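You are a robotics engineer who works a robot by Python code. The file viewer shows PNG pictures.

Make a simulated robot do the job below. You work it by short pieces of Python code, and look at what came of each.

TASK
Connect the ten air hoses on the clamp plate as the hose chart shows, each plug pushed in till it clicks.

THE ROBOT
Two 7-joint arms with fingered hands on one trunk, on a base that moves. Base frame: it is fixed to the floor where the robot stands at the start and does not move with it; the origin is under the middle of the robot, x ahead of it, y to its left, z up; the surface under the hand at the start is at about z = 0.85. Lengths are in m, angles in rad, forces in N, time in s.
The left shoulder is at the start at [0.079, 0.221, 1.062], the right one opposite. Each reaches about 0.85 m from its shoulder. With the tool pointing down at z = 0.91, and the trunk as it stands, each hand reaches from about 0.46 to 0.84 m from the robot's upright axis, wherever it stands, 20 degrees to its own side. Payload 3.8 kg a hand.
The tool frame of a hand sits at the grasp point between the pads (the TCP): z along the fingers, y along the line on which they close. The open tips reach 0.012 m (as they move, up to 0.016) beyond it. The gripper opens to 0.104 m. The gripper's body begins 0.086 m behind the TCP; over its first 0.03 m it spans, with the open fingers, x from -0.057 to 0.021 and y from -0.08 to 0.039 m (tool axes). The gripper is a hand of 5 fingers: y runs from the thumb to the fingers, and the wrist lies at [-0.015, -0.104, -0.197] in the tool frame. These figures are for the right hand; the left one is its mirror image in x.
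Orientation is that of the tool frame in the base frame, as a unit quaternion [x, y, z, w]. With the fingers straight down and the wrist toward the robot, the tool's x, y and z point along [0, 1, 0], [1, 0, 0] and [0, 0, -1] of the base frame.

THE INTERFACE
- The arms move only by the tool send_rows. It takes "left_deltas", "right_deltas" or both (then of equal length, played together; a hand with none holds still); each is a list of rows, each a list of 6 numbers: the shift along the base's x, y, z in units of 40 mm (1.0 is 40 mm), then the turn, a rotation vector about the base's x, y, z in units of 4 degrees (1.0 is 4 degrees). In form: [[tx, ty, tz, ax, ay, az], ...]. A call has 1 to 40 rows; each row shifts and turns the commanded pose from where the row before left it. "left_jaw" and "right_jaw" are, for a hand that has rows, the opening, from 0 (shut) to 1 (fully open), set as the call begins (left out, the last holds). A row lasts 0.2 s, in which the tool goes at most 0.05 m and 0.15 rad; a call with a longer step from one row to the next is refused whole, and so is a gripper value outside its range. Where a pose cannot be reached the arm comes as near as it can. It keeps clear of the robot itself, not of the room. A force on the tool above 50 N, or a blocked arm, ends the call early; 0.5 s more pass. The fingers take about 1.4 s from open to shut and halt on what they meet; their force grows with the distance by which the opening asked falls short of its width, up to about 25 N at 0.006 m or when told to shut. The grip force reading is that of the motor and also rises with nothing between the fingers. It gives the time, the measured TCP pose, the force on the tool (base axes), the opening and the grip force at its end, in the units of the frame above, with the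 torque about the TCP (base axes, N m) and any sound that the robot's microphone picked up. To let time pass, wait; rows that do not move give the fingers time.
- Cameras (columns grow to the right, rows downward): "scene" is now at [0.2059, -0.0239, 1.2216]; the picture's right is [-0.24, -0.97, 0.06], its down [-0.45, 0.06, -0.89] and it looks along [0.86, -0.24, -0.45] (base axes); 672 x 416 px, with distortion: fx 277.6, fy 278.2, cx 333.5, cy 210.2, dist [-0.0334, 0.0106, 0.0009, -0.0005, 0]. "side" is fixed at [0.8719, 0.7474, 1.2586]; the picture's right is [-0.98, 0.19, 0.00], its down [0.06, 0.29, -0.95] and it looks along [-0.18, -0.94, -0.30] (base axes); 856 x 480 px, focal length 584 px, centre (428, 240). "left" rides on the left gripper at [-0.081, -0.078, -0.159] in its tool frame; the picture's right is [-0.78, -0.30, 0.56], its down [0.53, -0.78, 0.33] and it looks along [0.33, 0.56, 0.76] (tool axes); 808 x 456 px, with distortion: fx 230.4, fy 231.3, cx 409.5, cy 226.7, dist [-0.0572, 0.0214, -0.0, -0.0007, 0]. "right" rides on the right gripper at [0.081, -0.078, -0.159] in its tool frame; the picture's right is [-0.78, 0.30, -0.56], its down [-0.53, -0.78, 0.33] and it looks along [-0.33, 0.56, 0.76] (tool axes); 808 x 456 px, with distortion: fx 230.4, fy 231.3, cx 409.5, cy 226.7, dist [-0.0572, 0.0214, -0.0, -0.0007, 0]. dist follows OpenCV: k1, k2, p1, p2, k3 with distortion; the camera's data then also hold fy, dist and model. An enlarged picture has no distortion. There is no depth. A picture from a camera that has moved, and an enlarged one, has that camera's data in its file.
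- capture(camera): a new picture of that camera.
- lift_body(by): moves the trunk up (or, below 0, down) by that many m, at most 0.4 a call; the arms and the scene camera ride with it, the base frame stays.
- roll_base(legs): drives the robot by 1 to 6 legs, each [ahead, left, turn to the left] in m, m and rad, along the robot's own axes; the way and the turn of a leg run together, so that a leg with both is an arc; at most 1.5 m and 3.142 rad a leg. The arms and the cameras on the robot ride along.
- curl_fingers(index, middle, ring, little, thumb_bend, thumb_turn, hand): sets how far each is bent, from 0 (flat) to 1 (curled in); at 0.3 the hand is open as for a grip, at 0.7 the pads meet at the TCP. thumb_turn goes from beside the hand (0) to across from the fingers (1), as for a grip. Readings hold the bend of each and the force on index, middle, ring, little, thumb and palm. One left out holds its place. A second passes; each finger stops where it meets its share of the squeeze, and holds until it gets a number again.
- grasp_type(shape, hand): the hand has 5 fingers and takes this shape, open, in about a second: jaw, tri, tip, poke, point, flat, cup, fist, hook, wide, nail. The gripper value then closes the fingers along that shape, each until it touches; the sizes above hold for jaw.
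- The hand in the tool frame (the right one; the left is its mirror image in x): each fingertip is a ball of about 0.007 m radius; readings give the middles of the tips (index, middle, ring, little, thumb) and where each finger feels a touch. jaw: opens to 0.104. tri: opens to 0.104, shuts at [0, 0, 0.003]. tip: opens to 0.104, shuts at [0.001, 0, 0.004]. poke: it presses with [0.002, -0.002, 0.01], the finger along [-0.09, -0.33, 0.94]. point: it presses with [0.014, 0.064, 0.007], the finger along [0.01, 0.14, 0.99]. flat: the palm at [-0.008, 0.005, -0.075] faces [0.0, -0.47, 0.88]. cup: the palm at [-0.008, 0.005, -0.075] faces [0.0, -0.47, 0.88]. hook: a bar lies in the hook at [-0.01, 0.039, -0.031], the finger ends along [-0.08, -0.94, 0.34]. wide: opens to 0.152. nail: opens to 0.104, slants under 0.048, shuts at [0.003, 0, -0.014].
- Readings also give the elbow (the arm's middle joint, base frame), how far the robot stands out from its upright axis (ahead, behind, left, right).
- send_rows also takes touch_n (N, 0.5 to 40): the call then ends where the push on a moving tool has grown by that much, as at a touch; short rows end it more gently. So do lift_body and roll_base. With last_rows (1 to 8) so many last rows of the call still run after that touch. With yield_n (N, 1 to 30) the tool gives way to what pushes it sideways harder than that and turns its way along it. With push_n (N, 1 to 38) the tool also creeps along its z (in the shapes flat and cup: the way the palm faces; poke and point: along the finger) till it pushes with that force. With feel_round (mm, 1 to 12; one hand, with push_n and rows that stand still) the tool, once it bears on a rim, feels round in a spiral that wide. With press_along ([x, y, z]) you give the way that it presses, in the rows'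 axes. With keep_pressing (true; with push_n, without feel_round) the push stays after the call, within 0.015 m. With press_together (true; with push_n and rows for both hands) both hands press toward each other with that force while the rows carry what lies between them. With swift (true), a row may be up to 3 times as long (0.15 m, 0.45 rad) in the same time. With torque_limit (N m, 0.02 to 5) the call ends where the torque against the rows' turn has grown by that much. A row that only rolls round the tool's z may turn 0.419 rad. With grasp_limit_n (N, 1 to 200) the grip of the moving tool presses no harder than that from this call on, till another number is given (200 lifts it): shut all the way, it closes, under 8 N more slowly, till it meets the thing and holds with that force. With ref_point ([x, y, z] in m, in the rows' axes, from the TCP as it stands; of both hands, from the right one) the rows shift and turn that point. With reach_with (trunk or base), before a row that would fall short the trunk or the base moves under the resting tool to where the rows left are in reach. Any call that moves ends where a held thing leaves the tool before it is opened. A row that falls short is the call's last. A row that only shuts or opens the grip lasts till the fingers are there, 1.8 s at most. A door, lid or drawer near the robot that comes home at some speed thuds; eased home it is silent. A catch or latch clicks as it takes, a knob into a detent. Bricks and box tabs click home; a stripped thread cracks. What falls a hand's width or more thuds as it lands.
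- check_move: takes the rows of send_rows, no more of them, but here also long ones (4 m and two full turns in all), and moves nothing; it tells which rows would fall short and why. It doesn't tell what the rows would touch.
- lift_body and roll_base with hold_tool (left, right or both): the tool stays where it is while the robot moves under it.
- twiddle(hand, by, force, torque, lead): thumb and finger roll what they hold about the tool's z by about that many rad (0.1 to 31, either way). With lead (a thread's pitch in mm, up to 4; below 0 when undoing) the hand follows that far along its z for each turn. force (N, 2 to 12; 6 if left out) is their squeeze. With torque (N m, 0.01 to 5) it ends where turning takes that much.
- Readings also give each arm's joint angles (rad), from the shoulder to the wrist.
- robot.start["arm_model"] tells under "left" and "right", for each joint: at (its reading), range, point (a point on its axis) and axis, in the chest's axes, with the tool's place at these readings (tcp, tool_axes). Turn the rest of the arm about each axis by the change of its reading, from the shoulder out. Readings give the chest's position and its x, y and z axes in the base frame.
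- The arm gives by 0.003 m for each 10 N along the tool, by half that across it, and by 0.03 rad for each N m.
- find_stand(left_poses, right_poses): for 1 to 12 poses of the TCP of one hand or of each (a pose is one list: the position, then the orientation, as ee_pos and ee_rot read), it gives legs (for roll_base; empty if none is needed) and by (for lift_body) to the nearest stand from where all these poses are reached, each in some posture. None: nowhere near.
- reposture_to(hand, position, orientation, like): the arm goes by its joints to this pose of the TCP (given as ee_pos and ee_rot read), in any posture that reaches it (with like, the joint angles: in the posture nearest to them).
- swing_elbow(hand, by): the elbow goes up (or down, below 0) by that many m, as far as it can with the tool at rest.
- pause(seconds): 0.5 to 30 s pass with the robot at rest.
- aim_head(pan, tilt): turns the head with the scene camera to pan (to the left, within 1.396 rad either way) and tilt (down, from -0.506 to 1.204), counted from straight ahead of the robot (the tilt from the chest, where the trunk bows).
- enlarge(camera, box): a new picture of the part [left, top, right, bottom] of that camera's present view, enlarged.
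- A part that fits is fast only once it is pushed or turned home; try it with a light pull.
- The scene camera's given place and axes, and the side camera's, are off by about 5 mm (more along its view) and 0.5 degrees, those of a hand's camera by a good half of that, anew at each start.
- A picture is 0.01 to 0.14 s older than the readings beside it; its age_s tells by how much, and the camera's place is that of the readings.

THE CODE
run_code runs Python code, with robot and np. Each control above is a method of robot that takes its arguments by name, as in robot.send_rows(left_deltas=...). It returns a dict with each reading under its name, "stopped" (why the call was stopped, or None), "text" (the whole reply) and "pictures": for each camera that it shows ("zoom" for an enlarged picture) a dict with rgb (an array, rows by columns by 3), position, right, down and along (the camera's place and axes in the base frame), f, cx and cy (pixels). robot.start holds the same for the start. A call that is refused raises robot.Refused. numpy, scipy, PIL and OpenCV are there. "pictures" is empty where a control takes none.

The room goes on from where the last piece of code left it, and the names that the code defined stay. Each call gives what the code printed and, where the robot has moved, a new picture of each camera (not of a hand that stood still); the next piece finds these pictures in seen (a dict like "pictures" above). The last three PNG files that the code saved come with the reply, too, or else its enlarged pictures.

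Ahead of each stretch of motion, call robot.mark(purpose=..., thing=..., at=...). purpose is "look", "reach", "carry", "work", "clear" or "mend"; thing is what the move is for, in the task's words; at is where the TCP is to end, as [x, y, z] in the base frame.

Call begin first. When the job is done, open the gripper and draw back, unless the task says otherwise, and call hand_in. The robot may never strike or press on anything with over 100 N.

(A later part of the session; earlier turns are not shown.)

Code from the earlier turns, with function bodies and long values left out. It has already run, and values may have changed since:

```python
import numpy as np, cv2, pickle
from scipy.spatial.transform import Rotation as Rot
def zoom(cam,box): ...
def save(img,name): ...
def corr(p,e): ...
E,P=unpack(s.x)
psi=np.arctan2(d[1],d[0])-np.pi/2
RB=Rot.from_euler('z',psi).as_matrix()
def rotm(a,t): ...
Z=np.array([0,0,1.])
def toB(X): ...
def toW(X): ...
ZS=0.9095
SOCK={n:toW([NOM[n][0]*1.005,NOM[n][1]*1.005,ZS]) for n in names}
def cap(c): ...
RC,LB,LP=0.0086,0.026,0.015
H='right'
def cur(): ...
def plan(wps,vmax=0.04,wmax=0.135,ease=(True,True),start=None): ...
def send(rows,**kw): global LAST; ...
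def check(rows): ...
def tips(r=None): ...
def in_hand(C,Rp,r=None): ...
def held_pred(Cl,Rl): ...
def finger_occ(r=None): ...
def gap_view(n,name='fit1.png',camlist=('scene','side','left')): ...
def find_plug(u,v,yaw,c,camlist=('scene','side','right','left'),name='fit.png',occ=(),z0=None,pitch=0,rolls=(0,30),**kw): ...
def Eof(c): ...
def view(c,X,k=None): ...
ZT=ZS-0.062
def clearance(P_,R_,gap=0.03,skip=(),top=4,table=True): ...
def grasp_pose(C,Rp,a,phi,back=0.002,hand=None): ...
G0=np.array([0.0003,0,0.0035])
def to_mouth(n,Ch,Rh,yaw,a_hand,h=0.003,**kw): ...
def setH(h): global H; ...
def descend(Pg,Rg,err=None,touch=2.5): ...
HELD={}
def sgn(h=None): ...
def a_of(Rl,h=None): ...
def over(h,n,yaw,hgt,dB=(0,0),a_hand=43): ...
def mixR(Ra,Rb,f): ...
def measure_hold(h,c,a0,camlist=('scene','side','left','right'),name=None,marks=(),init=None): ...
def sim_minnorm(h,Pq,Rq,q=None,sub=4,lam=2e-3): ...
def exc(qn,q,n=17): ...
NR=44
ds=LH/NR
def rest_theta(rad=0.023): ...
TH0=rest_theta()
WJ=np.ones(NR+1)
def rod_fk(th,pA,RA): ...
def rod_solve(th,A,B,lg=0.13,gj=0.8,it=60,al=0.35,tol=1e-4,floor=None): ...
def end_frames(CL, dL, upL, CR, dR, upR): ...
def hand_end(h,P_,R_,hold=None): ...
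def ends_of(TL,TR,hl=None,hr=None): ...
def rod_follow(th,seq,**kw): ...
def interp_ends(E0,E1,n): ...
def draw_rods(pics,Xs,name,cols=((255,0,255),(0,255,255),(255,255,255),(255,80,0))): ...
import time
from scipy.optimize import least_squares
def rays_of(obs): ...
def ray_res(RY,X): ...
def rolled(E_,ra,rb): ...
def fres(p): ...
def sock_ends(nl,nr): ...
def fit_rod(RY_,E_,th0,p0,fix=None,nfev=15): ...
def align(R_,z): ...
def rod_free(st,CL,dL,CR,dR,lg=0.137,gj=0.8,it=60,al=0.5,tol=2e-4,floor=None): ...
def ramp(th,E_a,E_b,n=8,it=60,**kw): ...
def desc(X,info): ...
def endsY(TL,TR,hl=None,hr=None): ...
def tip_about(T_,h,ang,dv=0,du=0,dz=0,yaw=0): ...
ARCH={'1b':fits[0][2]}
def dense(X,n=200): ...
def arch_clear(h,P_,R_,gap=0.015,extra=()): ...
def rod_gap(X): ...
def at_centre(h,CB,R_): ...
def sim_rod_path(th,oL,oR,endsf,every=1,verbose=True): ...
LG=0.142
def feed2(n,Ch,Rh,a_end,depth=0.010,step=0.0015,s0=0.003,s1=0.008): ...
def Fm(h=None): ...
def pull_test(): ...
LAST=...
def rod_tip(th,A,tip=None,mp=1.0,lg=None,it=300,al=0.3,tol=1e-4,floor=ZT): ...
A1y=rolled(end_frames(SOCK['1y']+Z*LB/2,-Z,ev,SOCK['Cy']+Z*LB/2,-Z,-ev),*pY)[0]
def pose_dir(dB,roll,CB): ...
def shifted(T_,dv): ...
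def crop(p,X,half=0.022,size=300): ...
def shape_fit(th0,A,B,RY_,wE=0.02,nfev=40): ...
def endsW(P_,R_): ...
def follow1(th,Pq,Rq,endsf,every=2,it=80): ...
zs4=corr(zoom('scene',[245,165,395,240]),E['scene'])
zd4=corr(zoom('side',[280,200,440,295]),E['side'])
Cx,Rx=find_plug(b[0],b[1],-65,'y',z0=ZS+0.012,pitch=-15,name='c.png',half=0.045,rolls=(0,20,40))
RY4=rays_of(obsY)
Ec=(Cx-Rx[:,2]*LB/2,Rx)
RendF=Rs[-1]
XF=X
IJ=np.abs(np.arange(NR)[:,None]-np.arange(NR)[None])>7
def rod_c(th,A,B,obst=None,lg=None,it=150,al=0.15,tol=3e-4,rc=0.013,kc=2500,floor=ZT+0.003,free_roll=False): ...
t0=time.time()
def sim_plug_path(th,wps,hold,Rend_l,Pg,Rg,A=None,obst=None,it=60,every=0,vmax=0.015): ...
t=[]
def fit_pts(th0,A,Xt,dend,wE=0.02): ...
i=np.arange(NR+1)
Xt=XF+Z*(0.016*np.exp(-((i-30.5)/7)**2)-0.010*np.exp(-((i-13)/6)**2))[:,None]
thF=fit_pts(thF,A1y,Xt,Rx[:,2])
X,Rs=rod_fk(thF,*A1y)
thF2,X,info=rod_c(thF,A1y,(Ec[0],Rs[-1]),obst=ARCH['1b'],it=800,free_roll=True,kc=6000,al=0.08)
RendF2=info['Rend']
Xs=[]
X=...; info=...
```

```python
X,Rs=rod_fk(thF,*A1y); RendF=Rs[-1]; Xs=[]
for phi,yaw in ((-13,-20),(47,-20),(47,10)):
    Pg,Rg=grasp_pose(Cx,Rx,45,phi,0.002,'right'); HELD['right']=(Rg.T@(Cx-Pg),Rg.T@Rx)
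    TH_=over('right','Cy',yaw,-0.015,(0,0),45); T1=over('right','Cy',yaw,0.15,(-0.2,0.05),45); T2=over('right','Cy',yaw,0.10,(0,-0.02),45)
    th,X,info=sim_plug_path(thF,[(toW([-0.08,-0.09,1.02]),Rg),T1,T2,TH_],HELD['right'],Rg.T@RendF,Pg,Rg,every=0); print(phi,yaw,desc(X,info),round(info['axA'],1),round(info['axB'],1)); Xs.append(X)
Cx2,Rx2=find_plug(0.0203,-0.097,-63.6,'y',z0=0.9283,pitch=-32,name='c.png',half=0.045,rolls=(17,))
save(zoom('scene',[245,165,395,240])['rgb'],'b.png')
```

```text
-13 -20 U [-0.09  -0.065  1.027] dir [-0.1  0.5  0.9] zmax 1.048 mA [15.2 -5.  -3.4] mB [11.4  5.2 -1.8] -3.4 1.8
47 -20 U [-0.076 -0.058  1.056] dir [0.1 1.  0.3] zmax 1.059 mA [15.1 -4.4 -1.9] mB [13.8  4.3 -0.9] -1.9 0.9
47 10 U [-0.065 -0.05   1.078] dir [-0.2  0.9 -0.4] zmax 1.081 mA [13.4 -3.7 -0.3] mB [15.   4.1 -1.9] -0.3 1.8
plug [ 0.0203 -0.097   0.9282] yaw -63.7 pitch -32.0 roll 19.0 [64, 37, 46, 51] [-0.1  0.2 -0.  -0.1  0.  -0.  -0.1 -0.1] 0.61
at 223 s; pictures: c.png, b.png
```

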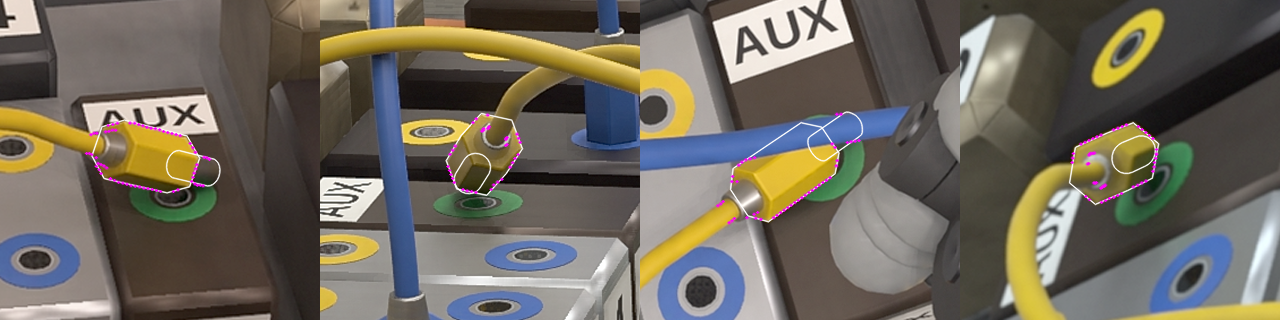

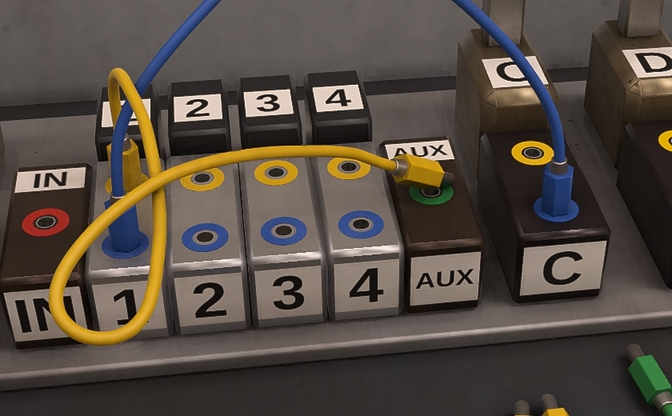

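```python
setH('right'); Cx,Rx=Cx2,Rx2; P0,R0=cur()
def flat_err(Rp,Rg):
    y=Rp.T@Rg[:,1]; return (np.degrees(np.arctan2(y[1],y[0]))-30+30)%60-30
for phi in (-11,30,41,49):
    Pg,Rg=grasp_pose(Cx,Rx,42,phi,0.005,'right'); print(phi,'off flats',round(flat_err(Rx,Rg),1),clearance(Pg,Rg,0.023,top=2))
XF=rod_fk(thF,*A1y)[0]
Pg,Rg=grasp_pose(Cx,Rx,42,38,0.005,'right')
Ppre=Pg-Rg[:,2]*0.022+Z*0.003
w=[(toW([-0.075,-0.115,1.06]),mixR(R0,Rg,0.7)),(Pg-Rg[:,2]*0.06+Z*0.003,Rg),(Ppre,Rg)]
rows,Pq,Rq=plan(w,vmax=0.03); check(rows); print(sim_minnorm('right',Pq,Rq)[-1].round(2))
for p,r_ in zip(Pq,Rq): print(toB(p).round(3),clearance(p,r_,0.026,top=1),arch_clear('right',p,r_,0.026,[('y',XF[:-3])]))
HELD['right']=(Rg.T@(Cx-Pg),Rg.T@Rx)
for yaw in (-20,-10,0,10): print(yaw,clearance(*over('right','Cy',yaw,-0.015,(0,0),45),0.015,top=3),clearance(*over('right','Cy',yaw,-0.003,(0,0),55),0.015,top=2))
```

```text
-11 off flats 0.0 [(0.0091, 'valves', 'idxT'), (0.0422, 'sol', 'mid2')]
30 off flats -19.0 [(0.0045, 'valves', 'thT'), (0.0464, 'plugCb', 'lit1')]
41 off flats -8.0 [(0.0019, 'valves', 'thT'), (0.0414, 'plugCb', 'lit1')]
49 off flats 0.0 [(0.0002, 'valves', 'thT'), (0.0383, 'plugCb', 'lit1')]
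14 rows: every row is in reach
right fingertips at the last pose, as now bent (base frame): [[0.819, -0.301, 0.951], [0.793, -0.299, 0.993], [0.782, -0.312, 1.001], [0.775, -0.32, 1.008], [0.82, -0.311, 0.956]]
[ 1.25  0.6  -1.32  1.64  0.06 -1.12  1.21]
[-0.054 -0.139  1.154] [(0.1974, 'plugCb', 'idxT')] (0.088, '1b', 'idxT')
[-0.06  -0.136  1.142] [(0.1875, 'plugCb', 'idxT')] (0.082, '1b', 'idxT')
[-0.066 -0.133  1.126] [(0.1757, 'plugCb', 'idxT')] (0.074, '1b', 'idxT')
[-0.07  -0.129  1.111] [(0.1643, 'plugCb', 'idxT')] (0.067, '1b', 'idxT')
[-0.073 -0.126  1.097] [(0.1535, 'plugCb', 'idxT')] (0.06, '1b', 'idxT')
[-0.074 -0.122  1.083] [(0.1435, 'plugCb', 'idxT')] (0.053, '1b', 'idxT')
[-0.075 -0.118  1.069] [(0.1342, 'plugCb', 'idxT')] (0.048, '1b', 'idxT')
[-0.074 -0.113  1.054] [(0.1235, 'plugCb', 'idxT')] (0.042, '1b', 'idxT')
[-0.062 -0.103  1.033] [(0.108, 'plugCb', 'idxT')] (0.028, '1b', 'idx1')
[-0.045 -0.094  1.016] [(0.092, 'valves', 'thT')] (0.014, '1b', 'mid2')
[-0.026 -0.087  0.999] [(0.0697, 'valves', 'thT')] (0.005, '1b', 'mid2')
[-0.01  -0.085  0.98 ] [(0.0479, 'valves', 'thT')] (0.003, '1b', 'ring2')
[ 0.001 -0.087  0.964] [(0.0315, 'valves', 'thT')] (-0.001, '1b', 'lit2')
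[ 0.005 -0.09   0.955] [(0.0233, 'valves', 'thT')] (-0.002, '1b', 'lit2')
-20 [(0.0067, 'plugCb', 'th1'), (0.008, 'bodyC', 'idx1'), (0.0101, 'C', 'idxT')] [(0.0091, 'plugCb', 'th1'), (0.0097, 'D', 'lit2')]
-10 [(0.0052, 'bodyC', 'idx1'), (0.0101, 'C', 'idxT'), (0.0101, 'D', 'lit2')] [(0.0097, 'D', 'lit2'), (0.0113, 'bodyD', 'ring2')]
0 [(0.0029, 'bodyC', 'mid2'), (0.0055, 'bodyD', 'ring2'), (0.0101, 'C', 'idxT')] [(0.0048, 'bodyD', 'ring2'), (0.0092, 'bodyC', 'idx0')]
10 [(-0.0057, 'bodyD', 'lit2'), (0.0013, 'bodyC', 'mid2'), (0.0082, 'padD', 'ringE')] [(-0.008, 'bodyD', 'lit2'), (-0.001, 'padD', 'midE')]
at 225 s; pictures: scene, side
```

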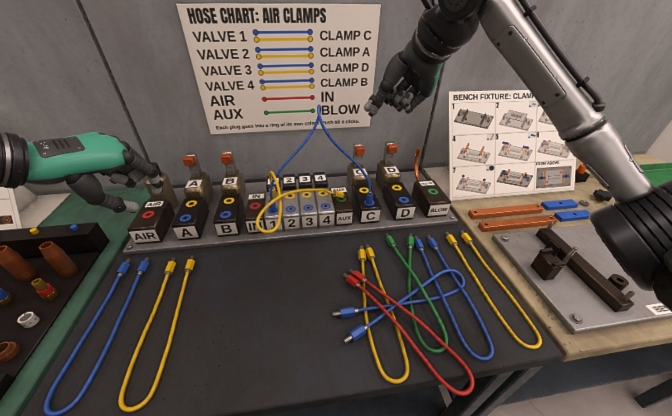

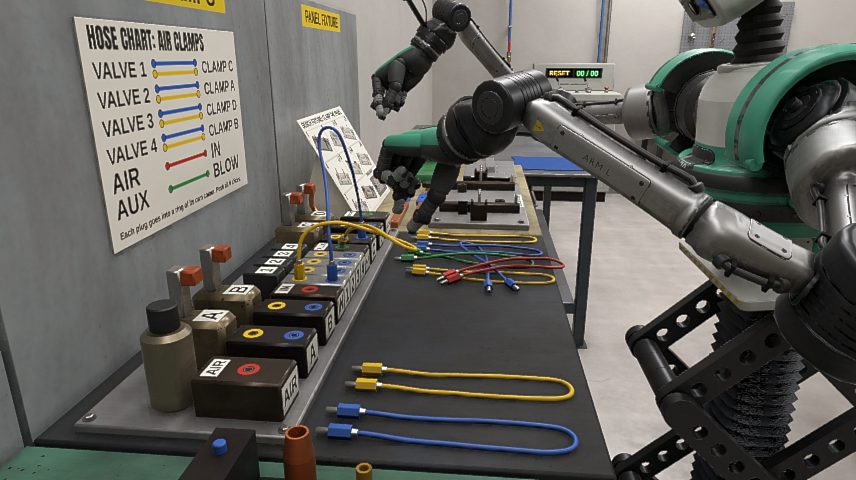

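```python
Pg,Rg=grasp_pose(Cx,Rx,42,42,0.005,'right'); Ppre=Pg-Rg[:,2]*0.02+Z*0.002
w=[(toW([-0.08,-0.115,1.03]),mixR(R0,Rg,0.85)),(toW([-0.035,-0.093,0.975]),Rg),(Ppre,Rg)]
rows,Pq,Rq=plan(w,vmax=0.03); print(min(arch_clear('right',p,r_,0.026,[('y',XF[:-3])]) for p,r_ in zip(Pq,Rq)),min(clearance(p,r_,0.026,top=1) for p,r_ in zip(Pq,Rq)))
robot.mark(purpose='mend',thing='dropped yellow plug',at=[float(x) for x in Pg])
send(rows,jaw=0.23); err=cur()[0]-Ppre; print('err',err@RB)
Cx,Rx=find_plug(*toB(Cx)[:2],-63.6,'y',z0=0.9283,pitch=-32,name='c.png',half=0.045,rolls=(19,),occ=finger_occ())
print(toB(tips()),LAST['right_fingertips'])
```

```text
(0.003, '1b', 'lit2') [(0.0191, 'valves', 'thT')]
t 228.5 stop: None | tcpB [ 0.0068 -0.0887  0.9509] F [ 0.7  0.  -0.1] gap 0.023 ff [0.0, 0.1, 0.0, 0.0, 0.0, 0.1] q [ 1.22  0.59 -1.33  1.64 -0.03 -1.13  1.3 ] []
err [ 0.0016  0.0017 -0.0012]
plug [ 0.0206 -0.0973  0.9281] yaw -63.6 pitch -31.8 roll 17.6 [0, 38, 35, 44] [-0.  -0.   0.1 -0.1 -0.1  0.1 -0.1  0.1] 0.66
[[ 0.0249 -0.0891  0.9587]
 [-0.0081 -0.0892  0.938 ]] [[-0.0001, 0.0194, 0.0039], [-0.0086, -0.0042, -0.0475], [-0.0244, -0.0075, -0.0549], [-0.0357, -0.0077, -0.0613], [0.0, -0.0196, 0.0022]]
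at 228 s; pictures: scene, right, side, c.png
```

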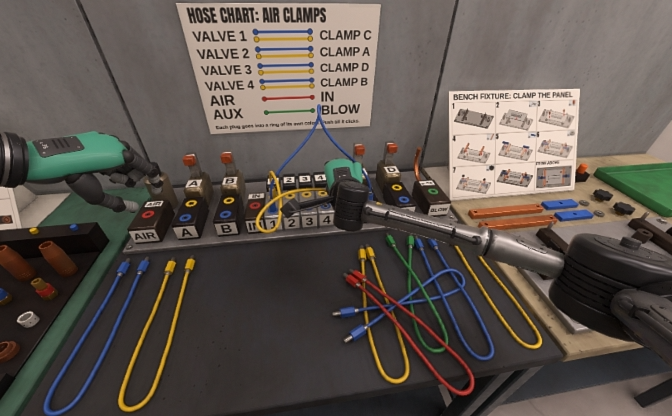

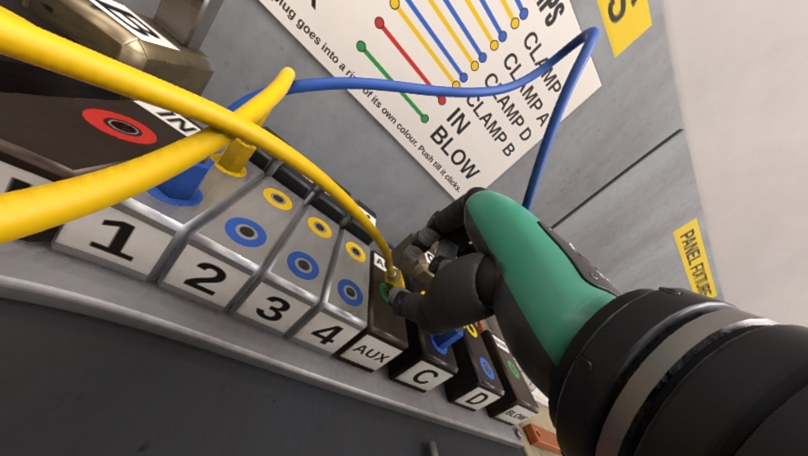

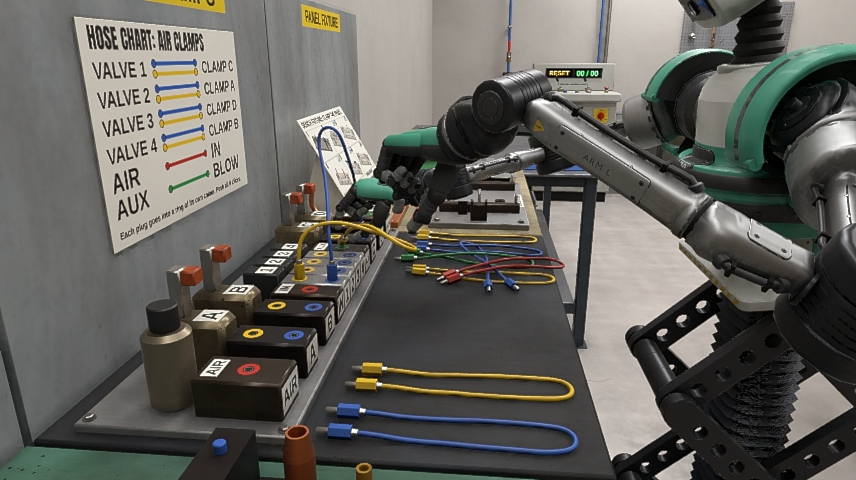

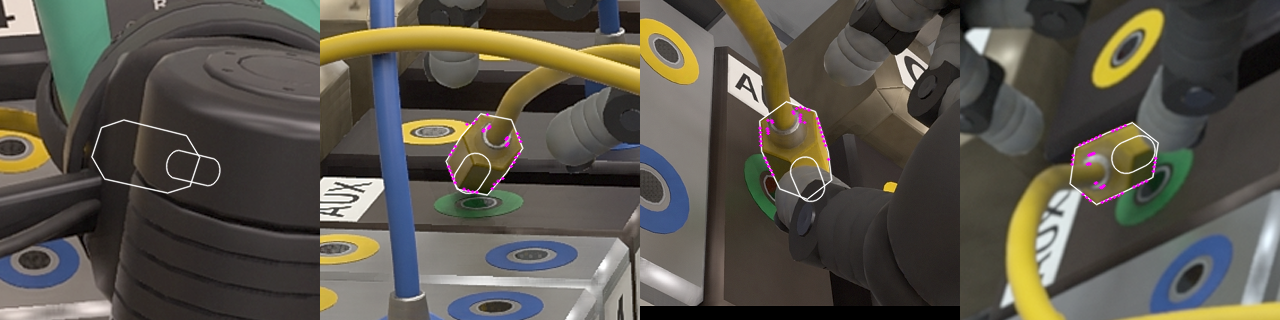

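```python
Pg,Rg=grasp_pose(Cx,Rx,42,42,0.0045,'right'); Pg=Pg+Z*0.001
e,T=descend(Pg,Rg,err); Cl,Rl=in_hand(Cx,Rx); print('plug in hand',Cl,Rl[:,2])
if not LAST['stopped'] and abs(e).max()<0.003:
    send([[0]*6]*6,jaw=0.0,grasp_limit_n=16); print(LAST['right_grip_force'],LAST['right_touch'],LAST['right_fingertips'][0],LAST['right_fingertips'][4])
    ChR,RhR=measure_hold('right','y',42,camlist=('side','right','left'),init=(Cx,Rx))
```

```text
t 230.2 stop: None | tcpB [ 0.0151 -0.0926  0.9353] F [-0.3 -0.9  1.6] gap 0.0231 ff [0.0, 0.1, 0.0, 0.0, 1.8, 0.1] q [ 1.2   0.56 -1.34  1.57 -0.06 -1.09  1.32] []
  off [-0.0018  0.0011  0.001 ] tips z [0.9432 0.9223]
plug in hand [-0.0034  0.0003  0.0096] [-0.6715  0.0036  0.741 ]
t 232.4 stop: None | tcpB [ 0.0161 -0.092   0.9336] F [-0.   0.   0.2] gap 0.0109 ff [14.0, 0.0, 0.1, 0.0, 14.1, 0.0] q [ 1.2   0.56 -1.34  1.57 -0.06 -1.09  1.32] []
16.1 [[0.0017, 0.0058, 0.0035], None, None, None, [-0.0003, -0.0089, 0.0025]] [0.0014, 0.0103, 0.0047] [0.0, -0.0143, 0.002]
held: Cl [-0.0037 -0.0001  0.0073] a 41.9 side 0.6 axisB [ 0.3859 -0.7577 -0.5262] tipB [ 0.0306 -0.1179  0.9133] grip at -0.0061 [27, 31, 40] [ 0.1 -0.  -0.   0.1 -0.2  0. ] 0.58
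at 232 s; pictures: scene, right, side, right.png
```

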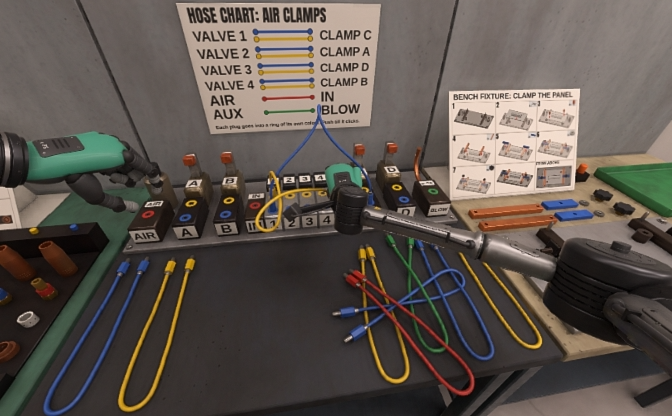

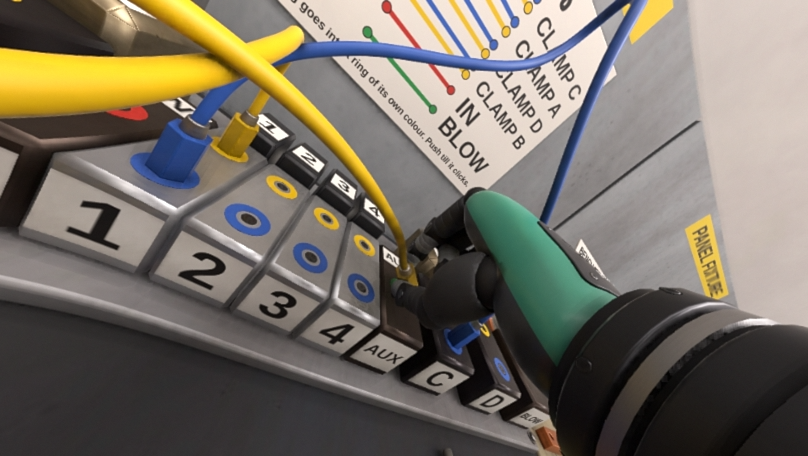

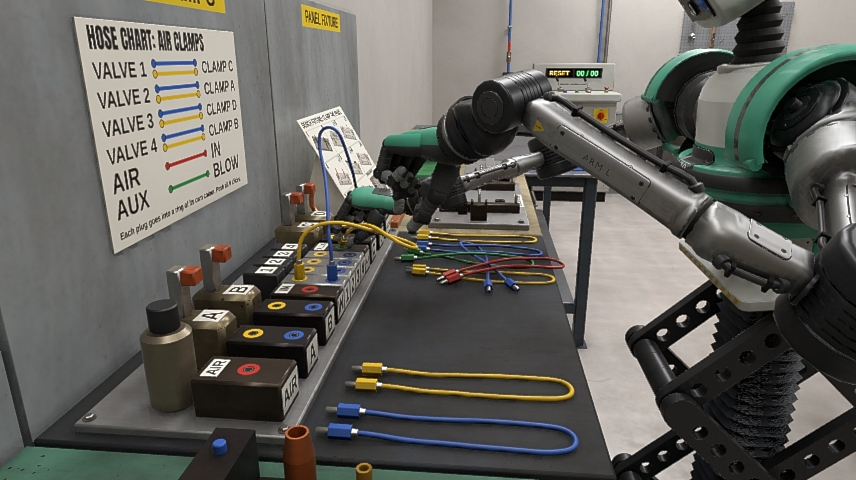

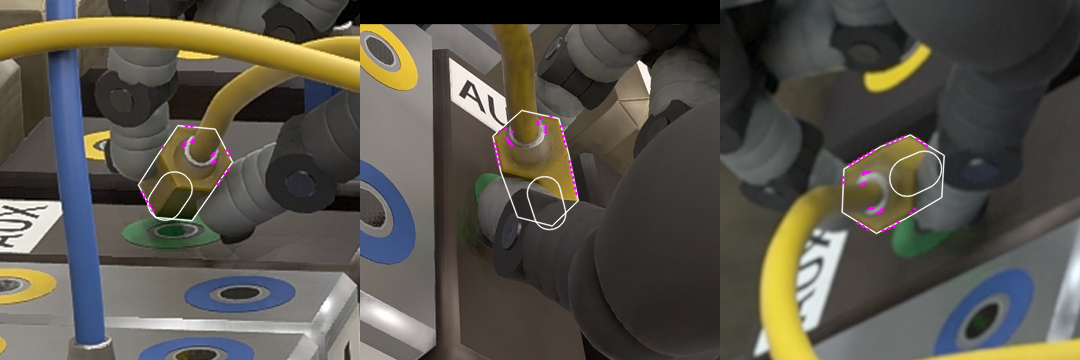

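```python
setH('right'); P0,R0=cur(); RendL=R0.T@RendF; hold=HELD['right']
YAW=-12
THv=over('right','Cy',YAW,0.016,(0,0),45); T2=over('right','Cy',YAW,0.05,(-0.045,-0.03),45); T1=over('right','Cy',YAW,0.06,(-0.12,0.0),45)
w=[(P0+RB@[-0.02,0.002,0.022],R0),(toW([-0.065,-0.11,0.985]),mixR(R0,T1[1],0.35)),T1,T2,THv]
rows,Pq,Rq=plan(w,vmax=0.02,wmax=0.1); check(rows); print(sim_minnorm('right',Pq,Rq)[::3].round(2))
th=thF
for i,(P_,R_) in enumerate(zip(Pq,Rq)):
    th,X,info=rod_c(th,A1y,(P_+R_@(hold[0]-hold[1][:,2]*LB/2),R_@RendL),obst=ARCH['1b'] ,it=90,al=0.3,kc=4000)
    print(i,toB(P_).round(3),'U',toB(X[NR//2]).round(3),'mTool',(info['mB']@R_).round(0),clearance(P_,R_,0.015,top=1),arch_clear('right',P_,R_),arch_clear('right',P_,R_,0.015,[('y',X[:-5])]))
thC=th; XC=X
```

```text
23 rows: every row is in reach
right fingertips at the last pose, as now bent (base frame): [[0.854, -0.405, 0.96], [0.819, -0.444, 0.997], [0.809, -0.457, 0.991], [0.803, -0.467, 0.987], [0.832, -0.396, 0.961]]
[[ 1.21  0.57 -1.33  1.6  -0.05 -1.11  1.31]
 [ 1.2   0.69 -1.26  1.81  0.09 -1.17  1.32]
 [ 1.17  0.86 -1.16  1.97  0.34 -1.11  1.37]
 [ 1.15  0.99 -1.06  1.93  0.69 -0.92  1.34]
 [ 1.13  1.09 -1.01  1.82  1.12 -0.76  1.17]
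 [ 1.14  1.05 -0.98  1.62  1.4  -0.73  0.93]
 [ 1.21  0.87 -0.98  1.31  1.48 -0.76  0.72]
 [ 1.23  0.7  -1.    1.1   1.47 -0.72  0.64]]
0 [ 0.011 -0.091  0.941] U [-0.139  0.1    0.978] mTool [1. 6. 5.] [(0.0109, 'valves', 'thT')] (0.003, '1b', 'lit2') (0.003, '1b', 'lit2')
1 [ 0.001 -0.09   0.952] U [-0.136  0.111  0.982] mTool [0. 7. 4.] [(0.0219, 'valves', 'thT')] (0.007, '1b', 'lit2') (0.007, '1b', 'lit2')
2 [-0.013 -0.091  0.961] U [-0.133  0.12   0.99 ] mTool [-0.  9.  4.] [(0.0311, 'valves', 'thT')] (0.012, '1b', 'mid2') (0.012, '1b', 'mid2')
3 [-0.028 -0.093  0.967] U [-0.129  0.125  0.998] mTool [-1. 10.  3.] [(0.0403, 'valves', 'thT')] (0.016, '1b', 'mid2') (0.016, '1b', 'mid2')
4 [-0.044 -0.098  0.973] U [-0.127  0.126  1.004] mTool [-1. 12.  3.] [(0.0529, 'valves', 'thT')] (0.023, '1b', 'mid2') (0.023, '1b', 'mid2')
5 [-0.058 -0.103  0.979] U [-0.125  0.123  1.011] mTool [-2. 13.  2.] [(0.0661, 'valves', 'idxT')] (0.031, '1b', 'mid2') (0.031, '1b', 'mid2')
6 [-0.065 -0.11   0.985] U [-0.124  0.115  1.021] mTool [-2. 15.  2.] [(0.0724, 'plugCb', 'idxT')] (0.034, '1b', 'mid2') (0.034, '1b', 'mid2')
7 [-0.065 -0.117  0.989] U [-0.123  0.105  1.032] mTool [-2. 15.  2.] [(0.0702, 'plugCb', 'idxT')] (0.033, '1b', 'mid2') (0.033, '1b', 'mid2')
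8 [-0.065 -0.125  0.993] U [-0.121  0.092  1.042] mTool [-2. 16.  2.] [(0.0674, 'plugCb', 'idxT')] (0.033, '1b', 'mid2') (0.033, '1b', 'mid2')
9 [-0.065 -0.136  0.997] U [-0.118  0.078  1.051] mTool [-2. 17.  2.] [(0.0651, 'plugCb', 'idxT')] (0.034, '1b', 'idx1') (0.034, '1b', 'idx1')
10 [-0.066 -0.147  1.   ] U [-0.113  0.063  1.061] mTool [-2. 19.  2.] [(0.0639, 'plugCb', 'idxT')] (0.036, '1b', 'idx1') (0.036, '1b', 'idx1')
11 [-0.066 -0.157  1.003] U [-0.108  0.049  1.07 ] mTool [-2. 19.  1.] [(0.0641, 'plugCb', 'idxT')] (0.039, '1b', 'idx0') (0.039, '1b', 'idx0')
12 [-0.066 -0.167  1.005] U [-0.101  0.037  1.079] mTool [-3. 20.  1.] [(0.0651, 'plugCb', 'idxT')] (0.042, '1b', 'idx0') (0.042, '1b', 'idx0')
13 [-0.066 -0.175  1.006] U [-0.093  0.025  1.089] mTool [-4. 21.  1.] [(0.0655, 'plugCb', 'idxT')] (0.045, '1b', 'idxT') (0.045, '1b', 'idxT')
14 [-0.056 -0.187  1.006] U [-0.09   0.011  1.087] mTool [-3. 22.  1.] [(0.0599, 'plugCb', 'idxT')] (0.042, '1b', 'idxT') (0.042, '1b', 'idxT')
15 [-0.039 -0.195  1.004] U [-0.087 -0.001  1.083] mTool [-2. 22.  2.] [(0.053, 'plugCb', 'idxT')] (0.035, '1b', 'idxT') (0.035, '1b', 'idxT')
16 [-0.021 -0.201  1.002] U [-0.081 -0.012  1.083] mTool [-1. 22.  3.] [(0.0506, 'plugCb', 'idxT')] (0.034, '1b', 'idxT') (0.034, '1b', 'idxT')
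17 [-0.002 -0.205  0.999] U [-0.077 -0.021  1.081] mTool [ 0. 22.  4.] [(0.0486, 'plugCb', 'thT')] (0.034, '1b', 'thT') (0.034, '1b', 'thT')
18 [ 0.017 -0.205  0.994] U [-0.075 -0.029  1.077] mTool [ 2. 21.  6.] [(0.0436, 'plugCb', 'thT')] (0.029, '1b', 'thT') (0.029, '1b', 'thT')
19 [ 0.032 -0.199  0.985] U [-0.072 -0.04   1.068] mTool [ 3. 20.  5.] [(0.034, 'plugCb', 'thT')] (0.025, '1b', 'thT') (0.025, '1b', 'thT')
20 [ 0.044 -0.189  0.974] U [-0.073 -0.042  1.067] mTool [ 4. 18.  6.] [(0.0273, 'plugCb', 'thT')] (0.023, '1b', 'th0') (0.023, '1b', 'th0')
21 [ 0.051 -0.181  0.966] U [-0.075 -0.049  1.069] mTool [ 6. 15.  5.] [(0.0266, 'plugCb', 'th0')] (0.021, '1b', 'th1') (0.021, '1b', 'th1')
22 [ 0.054 -0.176  0.963] U [-0.075 -0.049  1.07 ] mTool [ 6. 14.  5.] [(0.0236, 'bodyC', 'idxT')] (0.02, '1b', 'th1') (0.02, '1b', 'th1')
at 232 s; pictures: scene, side
```

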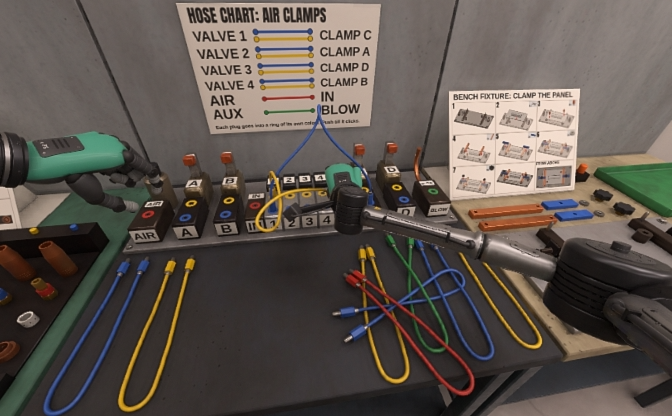

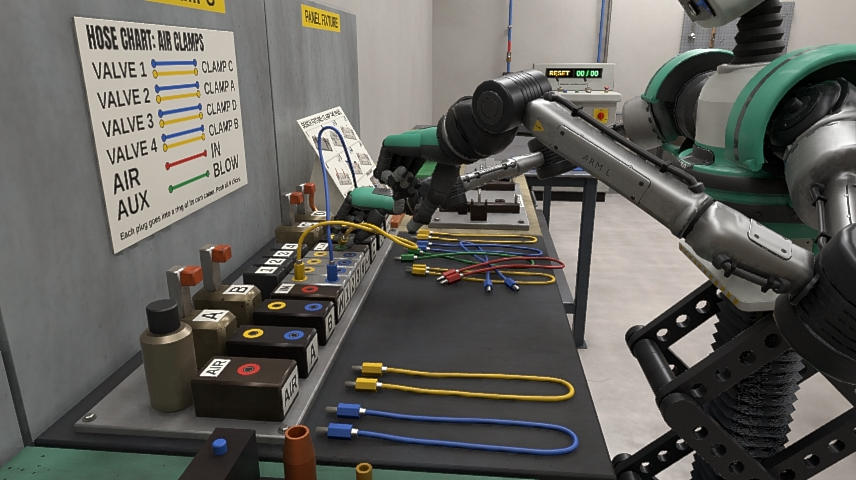

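```python
def hand_at(h,n,yaw,tilt,gB):
    """hand with z tilted inward by `tilt`, yawed; pinch point at socket + gB"""
    s=sgn(h); y=psi+np.radians(s*yaw); ey=np.array([np.cos(y),np.sin(y),0]); R_=np.c_[np.cross(ey,-Z),ey,-Z]@rotm([0,1,0],s*np.radians(tilt))
    return SOCK[n]+RB@np.array(gB,float)-R_@(G0*[s,1,1]),R_
def pivot_hold(hold,Rend_l,ang):
    Q=rotm([0,1,0],ang); g=G0; return (g+Q@(hold[0]-g),Q@hold[1]),Q@Rend_l
def sim_piv(th,Pq,Rq,hold,Rend_l,A,M0=9.5,obst=None,every=1,h='right'):
    for i,(P_,R_) in enumerate(zip(Pq,Rq)):
        for k in range(12 if i<len(Pq)-1 else 25):
            th,X,info=rod_c(th,A,(P_+R_@(hold[0]-hold[1][:,2]*LB/2),R_@Rend_l),obst=obst,it=60 if k==0 else 25,al=0.3,kc=4000); my=info['mB']@R_[:,1]
            if abs(my)<M0+0.3 and i<len(Pq)-1: break
            if abs(my)>M0: hold,Rend_l=pivot_hold(hold,Rend_l,-np.sign(my)*min(0.06,(abs(my)-M0)/25))
        d=R_@hold[1][:,2]
        if every and (i%every==0 or i==len(Pq)-1): print(i,toB(P_).round(3),'U',toB(X[NR//2]).round(3),'a %.0f tilt %.0f'%(a_of(hold[1],h),np.degrees(np.arccos(-d[2]))),'m',(info['mB']@R_).round(0),clearance(P_,R_,0.015,top=1),arch_clear(h,P_,R_))
    return th,X,hold
T1=hand_at('right','Cy',YAW,5,[-0.12,0.02,0.075]); T2=hand_at('right','Cy',YAW,15,[-0.045,-0.022,0.075]); THv=hand_at('right','Cy',YAW,40,[0,0.008,0.048])
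w=[(P0+RB@[-0.02,0.002,0.022],R0),(toW([-0.06,-0.11,0.978]),mixR(R0,T1[1],0.4)),T1,T2,THv]
rows,Pq,Rq=plan(w,vmax=0.02,wmax=0.1); check(rows); print(sim_minnorm('right',Pq,Rq)[::3].round(2))
th,X,hd=sim_piv(thF,Pq,Rq,hold,RendL,A1y,9.5,ARCH['1b'])
th,X,hd=sim_piv(thF,Pq,Rq,hold,RendL,A1y,6.5,ARCH['1b'],every=4)
```

```text
21 rows: every row is in reach
right fingertips at the last pose, as now bent (base frame): [[0.857, -0.396, 0.959], [0.823, -0.432, 1.0], [0.813, -0.445, 0.995], [0.807, -0.455, 0.992], [0.834, -0.386, 0.96]]
[[ 1.21  0.57 -1.33  1.6  -0.05 -1.1   1.31]
 [ 1.23  0.65 -1.28  1.79  0.12 -1.25  1.25]
 [ 1.26  0.73 -1.18  1.86  0.43 -1.37  1.19]
 [ 1.3   0.75 -1.07  1.72  0.76 -1.43  1.07]
 [ 1.29  0.76 -1.01  1.55  0.88 -1.29  0.95]
 [ 1.29  0.69 -0.95  1.31  0.98 -1.13  0.82]
 [ 1.2   0.63 -0.86  1.15  1.15 -0.91  0.73]]
0 [ 0.012 -0.091  0.941] U [-0.14   0.096  0.98 ] a 42 tilt 58 m [1. 6. 4.] [(0.0109, 'valves', 'thT')] (0.003, '1b', 'lit2')
1 [ 0.001 -0.09   0.952] U [-0.136  0.111  0.982] a 42 tilt 58 m [0. 7. 4.] [(0.0219, 'valves', 'thT')] (0.006, '1b', 'lit2')
2 [-0.014 -0.091  0.961] U [-0.132  0.121  0.988] a 42 tilt 56 m [-0.  8.  4.] [(0.0312, 'valves', 'thT')] (0.012, '1b', 'midE')
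3 [-0.03  -0.095  0.966] U [-0.129  0.126  0.993] a 42 tilt 53 m [-1. 10.  3.] [(0.041, 'valves', 'thT')] (0.017, '1b', 'mid2')
4 [-0.047 -0.1    0.972] U [-0.128  0.128  0.99 ] a 47 tilt 55 m [-1. 10.  3.] [(0.054, 'valves', 'thT')] (0.024, '1b', 'mid2')
5 [-0.059 -0.109  0.977] U [-0.128  0.124  0.987] a 53 tilt 57 m [-1. 10.  3.] [(0.0633, 'valves', 'idxT')] (0.029, '1b', 'mid2')
6 [-0.062 -0.117  0.981] U [-0.13   0.115  0.99 ] a 55 tilt 57 m [-1. 10.  3.] [(0.0628, 'plugCb', 'idxT')] (0.026, '1b', 'mid2')
7 [-0.063 -0.127  0.985] U [-0.131  0.103  0.992] a 58 tilt 57 m [-1. 10.  3.] [(0.0587, 'plugCb', 'idxT')] (0.025, '1b', 'mid2')
8 [-0.064 -0.138  0.987] U [-0.133  0.09   0.992] a 62 tilt 59 m [-0. 10.  3.] [(0.0552, 'plugCb', 'idxT')] (0.024, '1b', 'idx2')
9 [-0.065 -0.149  0.989] U [-0.134  0.077  0.994] a 64 tilt 60 m [-0. 10.  3.] [(0.0529, 'plugCb', 'idxT')] (0.025, '1b', 'idx2')
10 [-0.06  -0.163  0.989] U [-0.134  0.06   0.995] a 67 tilt 60 m [-0. 10.  4.] [(0.0479, 'plugCb', 'idxT')] (0.027, '1b', 'idx1')
11 [-0.045 -0.174  0.989] U [-0.131  0.041  0.999] a 68 tilt 59 m [ 0. 10.  5.] [(0.0391, 'plugCb', 'idxT')] (0.022, '1b', 'idx1')
12 [-0.029 -0.183  0.989] U [-0.126  0.024  1.008] a 68 tilt 57 m [ 0. 10.  5.] [(0.0339, 'plugCb', 'idxT')] (0.017, '1b', 'idxT')
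13 [-0.011 -0.191  0.989] U [-0.12   0.009  1.015] a 68 tilt 56 m [ 1. 10.  7.] [(0.0349, 'plugCb', 'idxT')] (0.02, '1b', 'idxT')
14 [ 0.007 -0.195  0.989] U [-0.11  -0.006  1.028] a 68 tilt 53 m [1. 9. 7.] [(0.0351, 'plugCb', 'thT')] (0.02, '1b', 'thT')
15 [ 0.019 -0.194  0.988] U [-0.103 -0.013  1.04 ] a 68 tilt 48 m [ 1. 10.  8.] [(0.0336, 'plugCb', 'thT')] (0.018, '1b', 'thT')
16 [ 0.029 -0.191  0.983] U [-0.102 -0.023  1.034] a 70 tilt 45 m [ 2. 10.  8.] [(0.0292, 'plugCb', 'thT')] (0.016, '1b', 'thT')
17 [ 0.038 -0.185  0.977] U [-0.097 -0.027  1.044] a 70 tilt 40 m [ 2. 10.  8.] [(0.0256, 'plugCb', 'thT')] (0.017, '1b', 'th0')
18 [ 0.047 -0.177  0.969] U [-0.093 -0.03   1.051] a 70 tilt 35 m [ 2. 10.  9.] [(0.0248, 'plugCb', 'thT')] (0.016, '1b', 'th1')
19 [ 0.052 -0.17   0.964] U [-0.089 -0.031  1.058] a 70 tilt 31 m [1. 9. 9.] [(0.0256, 'plugCb', 'th0')] (0.016, '1b', 'th1')
20 [ 0.054 -0.166  0.961] U [-0.088 -0.031  1.06 ] a 70 tilt 30 m [1. 9. 9.] [(0.0225, 'bodyC', 'idxT')] (0.017, '1b', 'th1')
0 [ 0.012 -0.091  0.941] U [-0.14   0.096  0.98 ] a 42 tilt 58 m [1. 6. 4.] [(0.0109, 'valves', 'thT')] (0.003, '1b', 'lit2')
4 [-0.047 -0.1    0.972] U [-0.127  0.132  0.964] a 64 tilt 70 m [-1.  7.  3.] [(0.054, 'valves', 'thT')] (0.024, '1b', 'mid2')
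8 [-0.064 -0.138  0.987] U [-0.134  0.092  0.962] a 79 tilt 76 m [-1.  7.  3.] [(0.0552, 'plugCb', 'idxT')] (0.024, '1b', 'idx2')
12 [-0.029 -0.183  0.989] U [-0.13   0.027  0.973] a 87 tilt 76 m [-1.  7.  6.] [(0.0339, 'plugCb', 'idxT')] (0.017, '1b', 'idxT')
16 [ 0.029 -0.191  0.983] U [-0.112 -0.021  0.985] a 94 tilt 69 m [-1.  7.  9.] [(0.0292, 'plugCb', 'thT')] (0.016, '1b', 'thT')
20 [ 0.054 -0.166  0.961] U [-0.104 -0.029  1.019] a 94 tilt 54 m [-2.  6. 11.] [(0.0225, 'bodyC', 'idxT')] (0.017, '1b', 'th1')
at 232 s; pictures: scene, side
```

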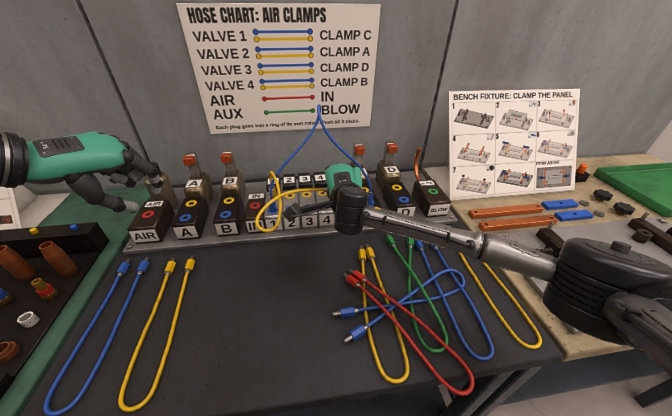

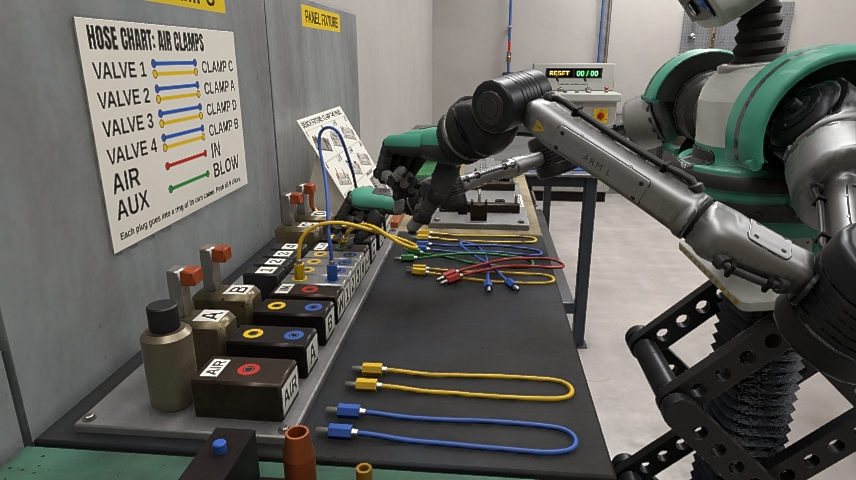

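```python
THv=hand_at('right','Cy',YAW,42,[0,0.012,0.05])
w=[(P0+RB@[-0.02,0.002,0.022],R0),(toW([-0.06,-0.11,0.978]),mixR(R0,T1[1],0.4)),T1,T2,THv]
rows,Pq,Rq=plan(w,vmax=0.02,wmax=0.1)
robot.mark(purpose='carry',thing='yellow plug to clamp C',at=[float(x) for x in THv[0]])
def pinch_state(h=None):
    h=h or H; f=np.array(LAST[h+'_fingertips']); print('  ',h,'pinch: tips dx %.4f dy %.4f dz %.4f'%tuple(f[0]-f[4]),'force',LAST[h+'_finger forces'][0],LAST[h+'_finger forces'][4])
send(rows,jaw=0.0,grasp_limit_n=22); pinch_state()
ChR,RhR=measure_hold('right','y',[60,80],camlist=('scene','side','right','left'),marks=[(SOCK['Cy'],0.004)])
```

```text
t 237.0 stop: None | tcpB [ 0.0554 -0.1626  0.9644] F [-0.3 -0.2 -0.2] gap 0.0082 ff [19.6, 0.0, 0.1, 0.1, 19.8, 0.0] q [ 1.16  0.61 -0.84  1.12  1.23 -0.81  0.69] []
   right pinch: tips dx 0.0000 dy 0.0233 dz 0.0027 force 19.6 19.8
held: Cl [-0.003   0.0001  0.0061] a 46.7 side -3.3 axisB [-0.0637 -0.0729 -0.9953] tipB [ 0.0541 -0.1629  0.93  ] grip at -0.0049 [40, 51, 30, 57] [-0.  -0.  -0.1 -0.1 -0.1  0.2  0.  -0. ] 0.58
at 237 s; pictures: scene, right, side, right.png
```

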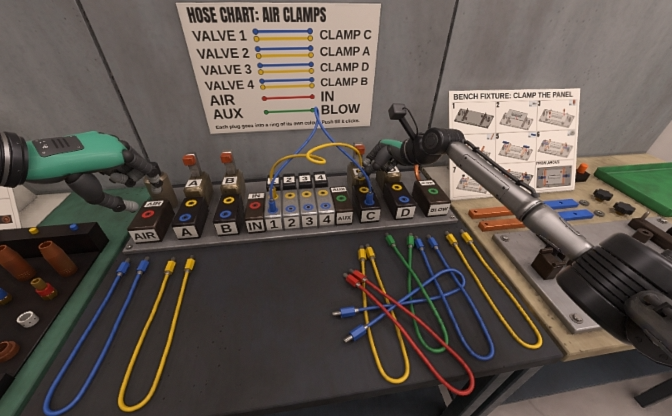

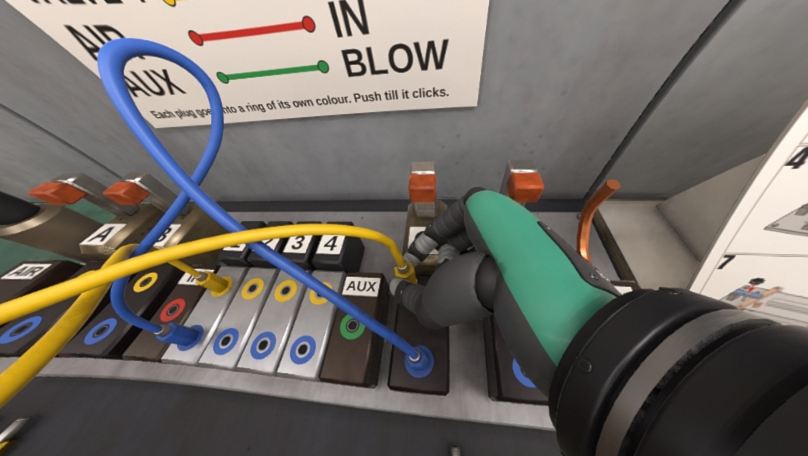

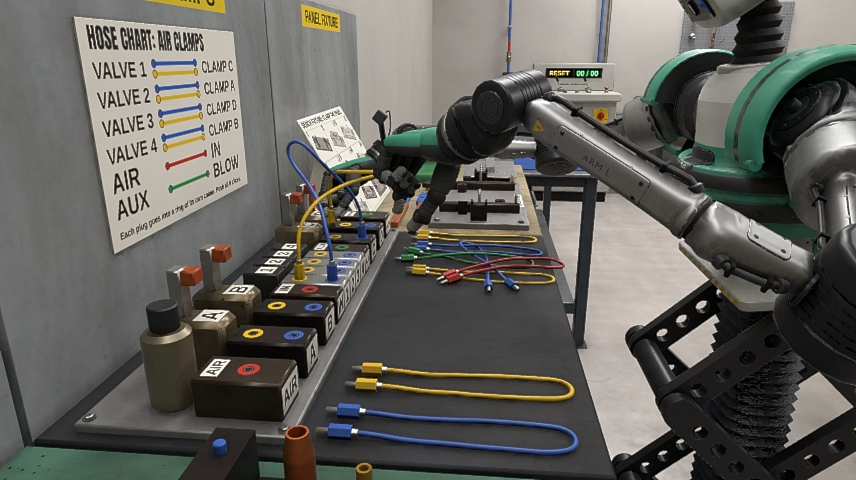

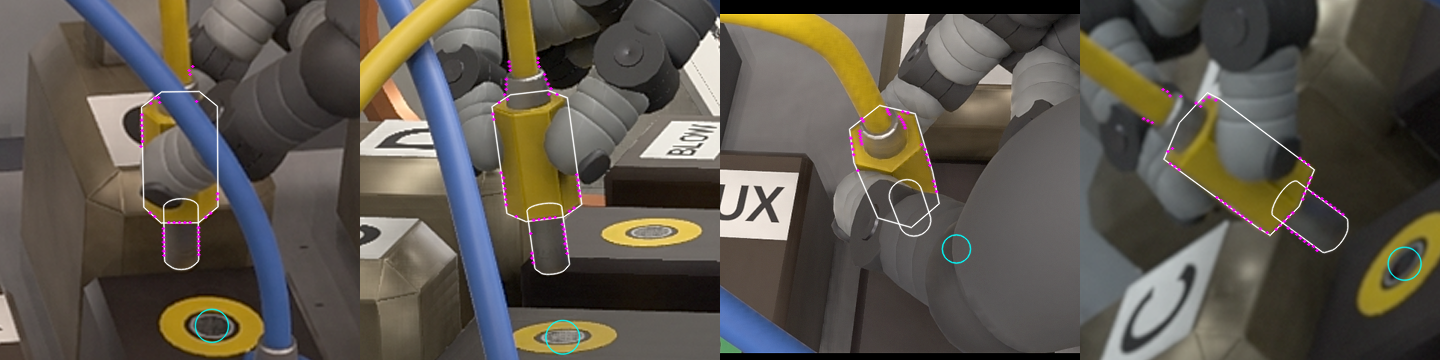

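```python
robot.mark(purpose='work',thing='yellow plug into clamp C',at=[float(x) for x in SOCK['Cy']+[0,0,0.016]])
to_mouth('Cy',ChR,RhR,YAW,46,h=0.003,jaw=0.0,grasp_limit_n=22,touch_n=4); pinch_state()
ChR,RhR=measure_hold('right','y',47,camlist=('scene','side','right','left'),init=held_pred(*HELD['right']),marks=[(SOCK['Cy'],0.004)])
tip=ChR+RhR[:,2]*(LB/2+LP); print('tip off',(tip-SOCK['Cy'])@RB)
if np.linalg.norm((tip-SOCK['Cy'])[:2])<0.003:
    rows,Ps=feed2('Cy',ChR,RhR,44,step=0.002); send(rows+[[0]*6]*2,touch_n=8,jaw=0.0,grasp_limit_n=22); pinch_state()
    gap_view('Cy',camlist=('scene','side','right'))
```

```text
t 238.4 stop: None | tcpB [ 0.054  -0.1746  0.9478] F [ 0.  -0.7 -0.1] gap 0.0082 ff [19.8, 0.0, 0.1, 0.0, 19.8, 0.1] q [ 1.07  0.63 -0.78  1.12  1.33 -0.71  0.57] []
err [-0.0001 -0.0008 -0.0004]
   right pinch: tips dx -0.0003 dy 0.0242 dz 0.0025 force 19.8 19.8
held: Cl [-0.0038  0.0003  0.0055] a 47.9 side -2.7 axisB [-0.0013 -0.0258 -0.9997] tipB [ 0.0548 -0.1742  0.9133] grip at -0.0052 [45, 56, 32, 50] [-0.  -0.3  0.1 -0.1  0.1  0.3  0.   0.2] 0.64
tip off [-0.0002 -0.0022  0.0026]
hand tilt 46.4 -> 44.0 [(0.0117, 'plugCb', 'th1'), (0.0104, 'bodyC', 'idx0'), (0.0087, 'bodyC', 'idx0')] seated [(0.006, 'bodyC', 'idx1')]
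t 241.0 stop: None | tcpB [ 0.0551 -0.1716  0.9375] F [0.7 0.3 3. ] gap 0.0087 ff [21.1, 0.1, 0.1, 0.0, 20.5, 0.0] q [ 1.08  0.62 -0.8   1.11  1.29 -0.71  0.59] []
   right pinch: tips dx -0.0003 dy 0.0242 dz 0.0025 force 21.1 20.5
at 241 s; pictures: scene, right, side, right.png, fit1.png
```

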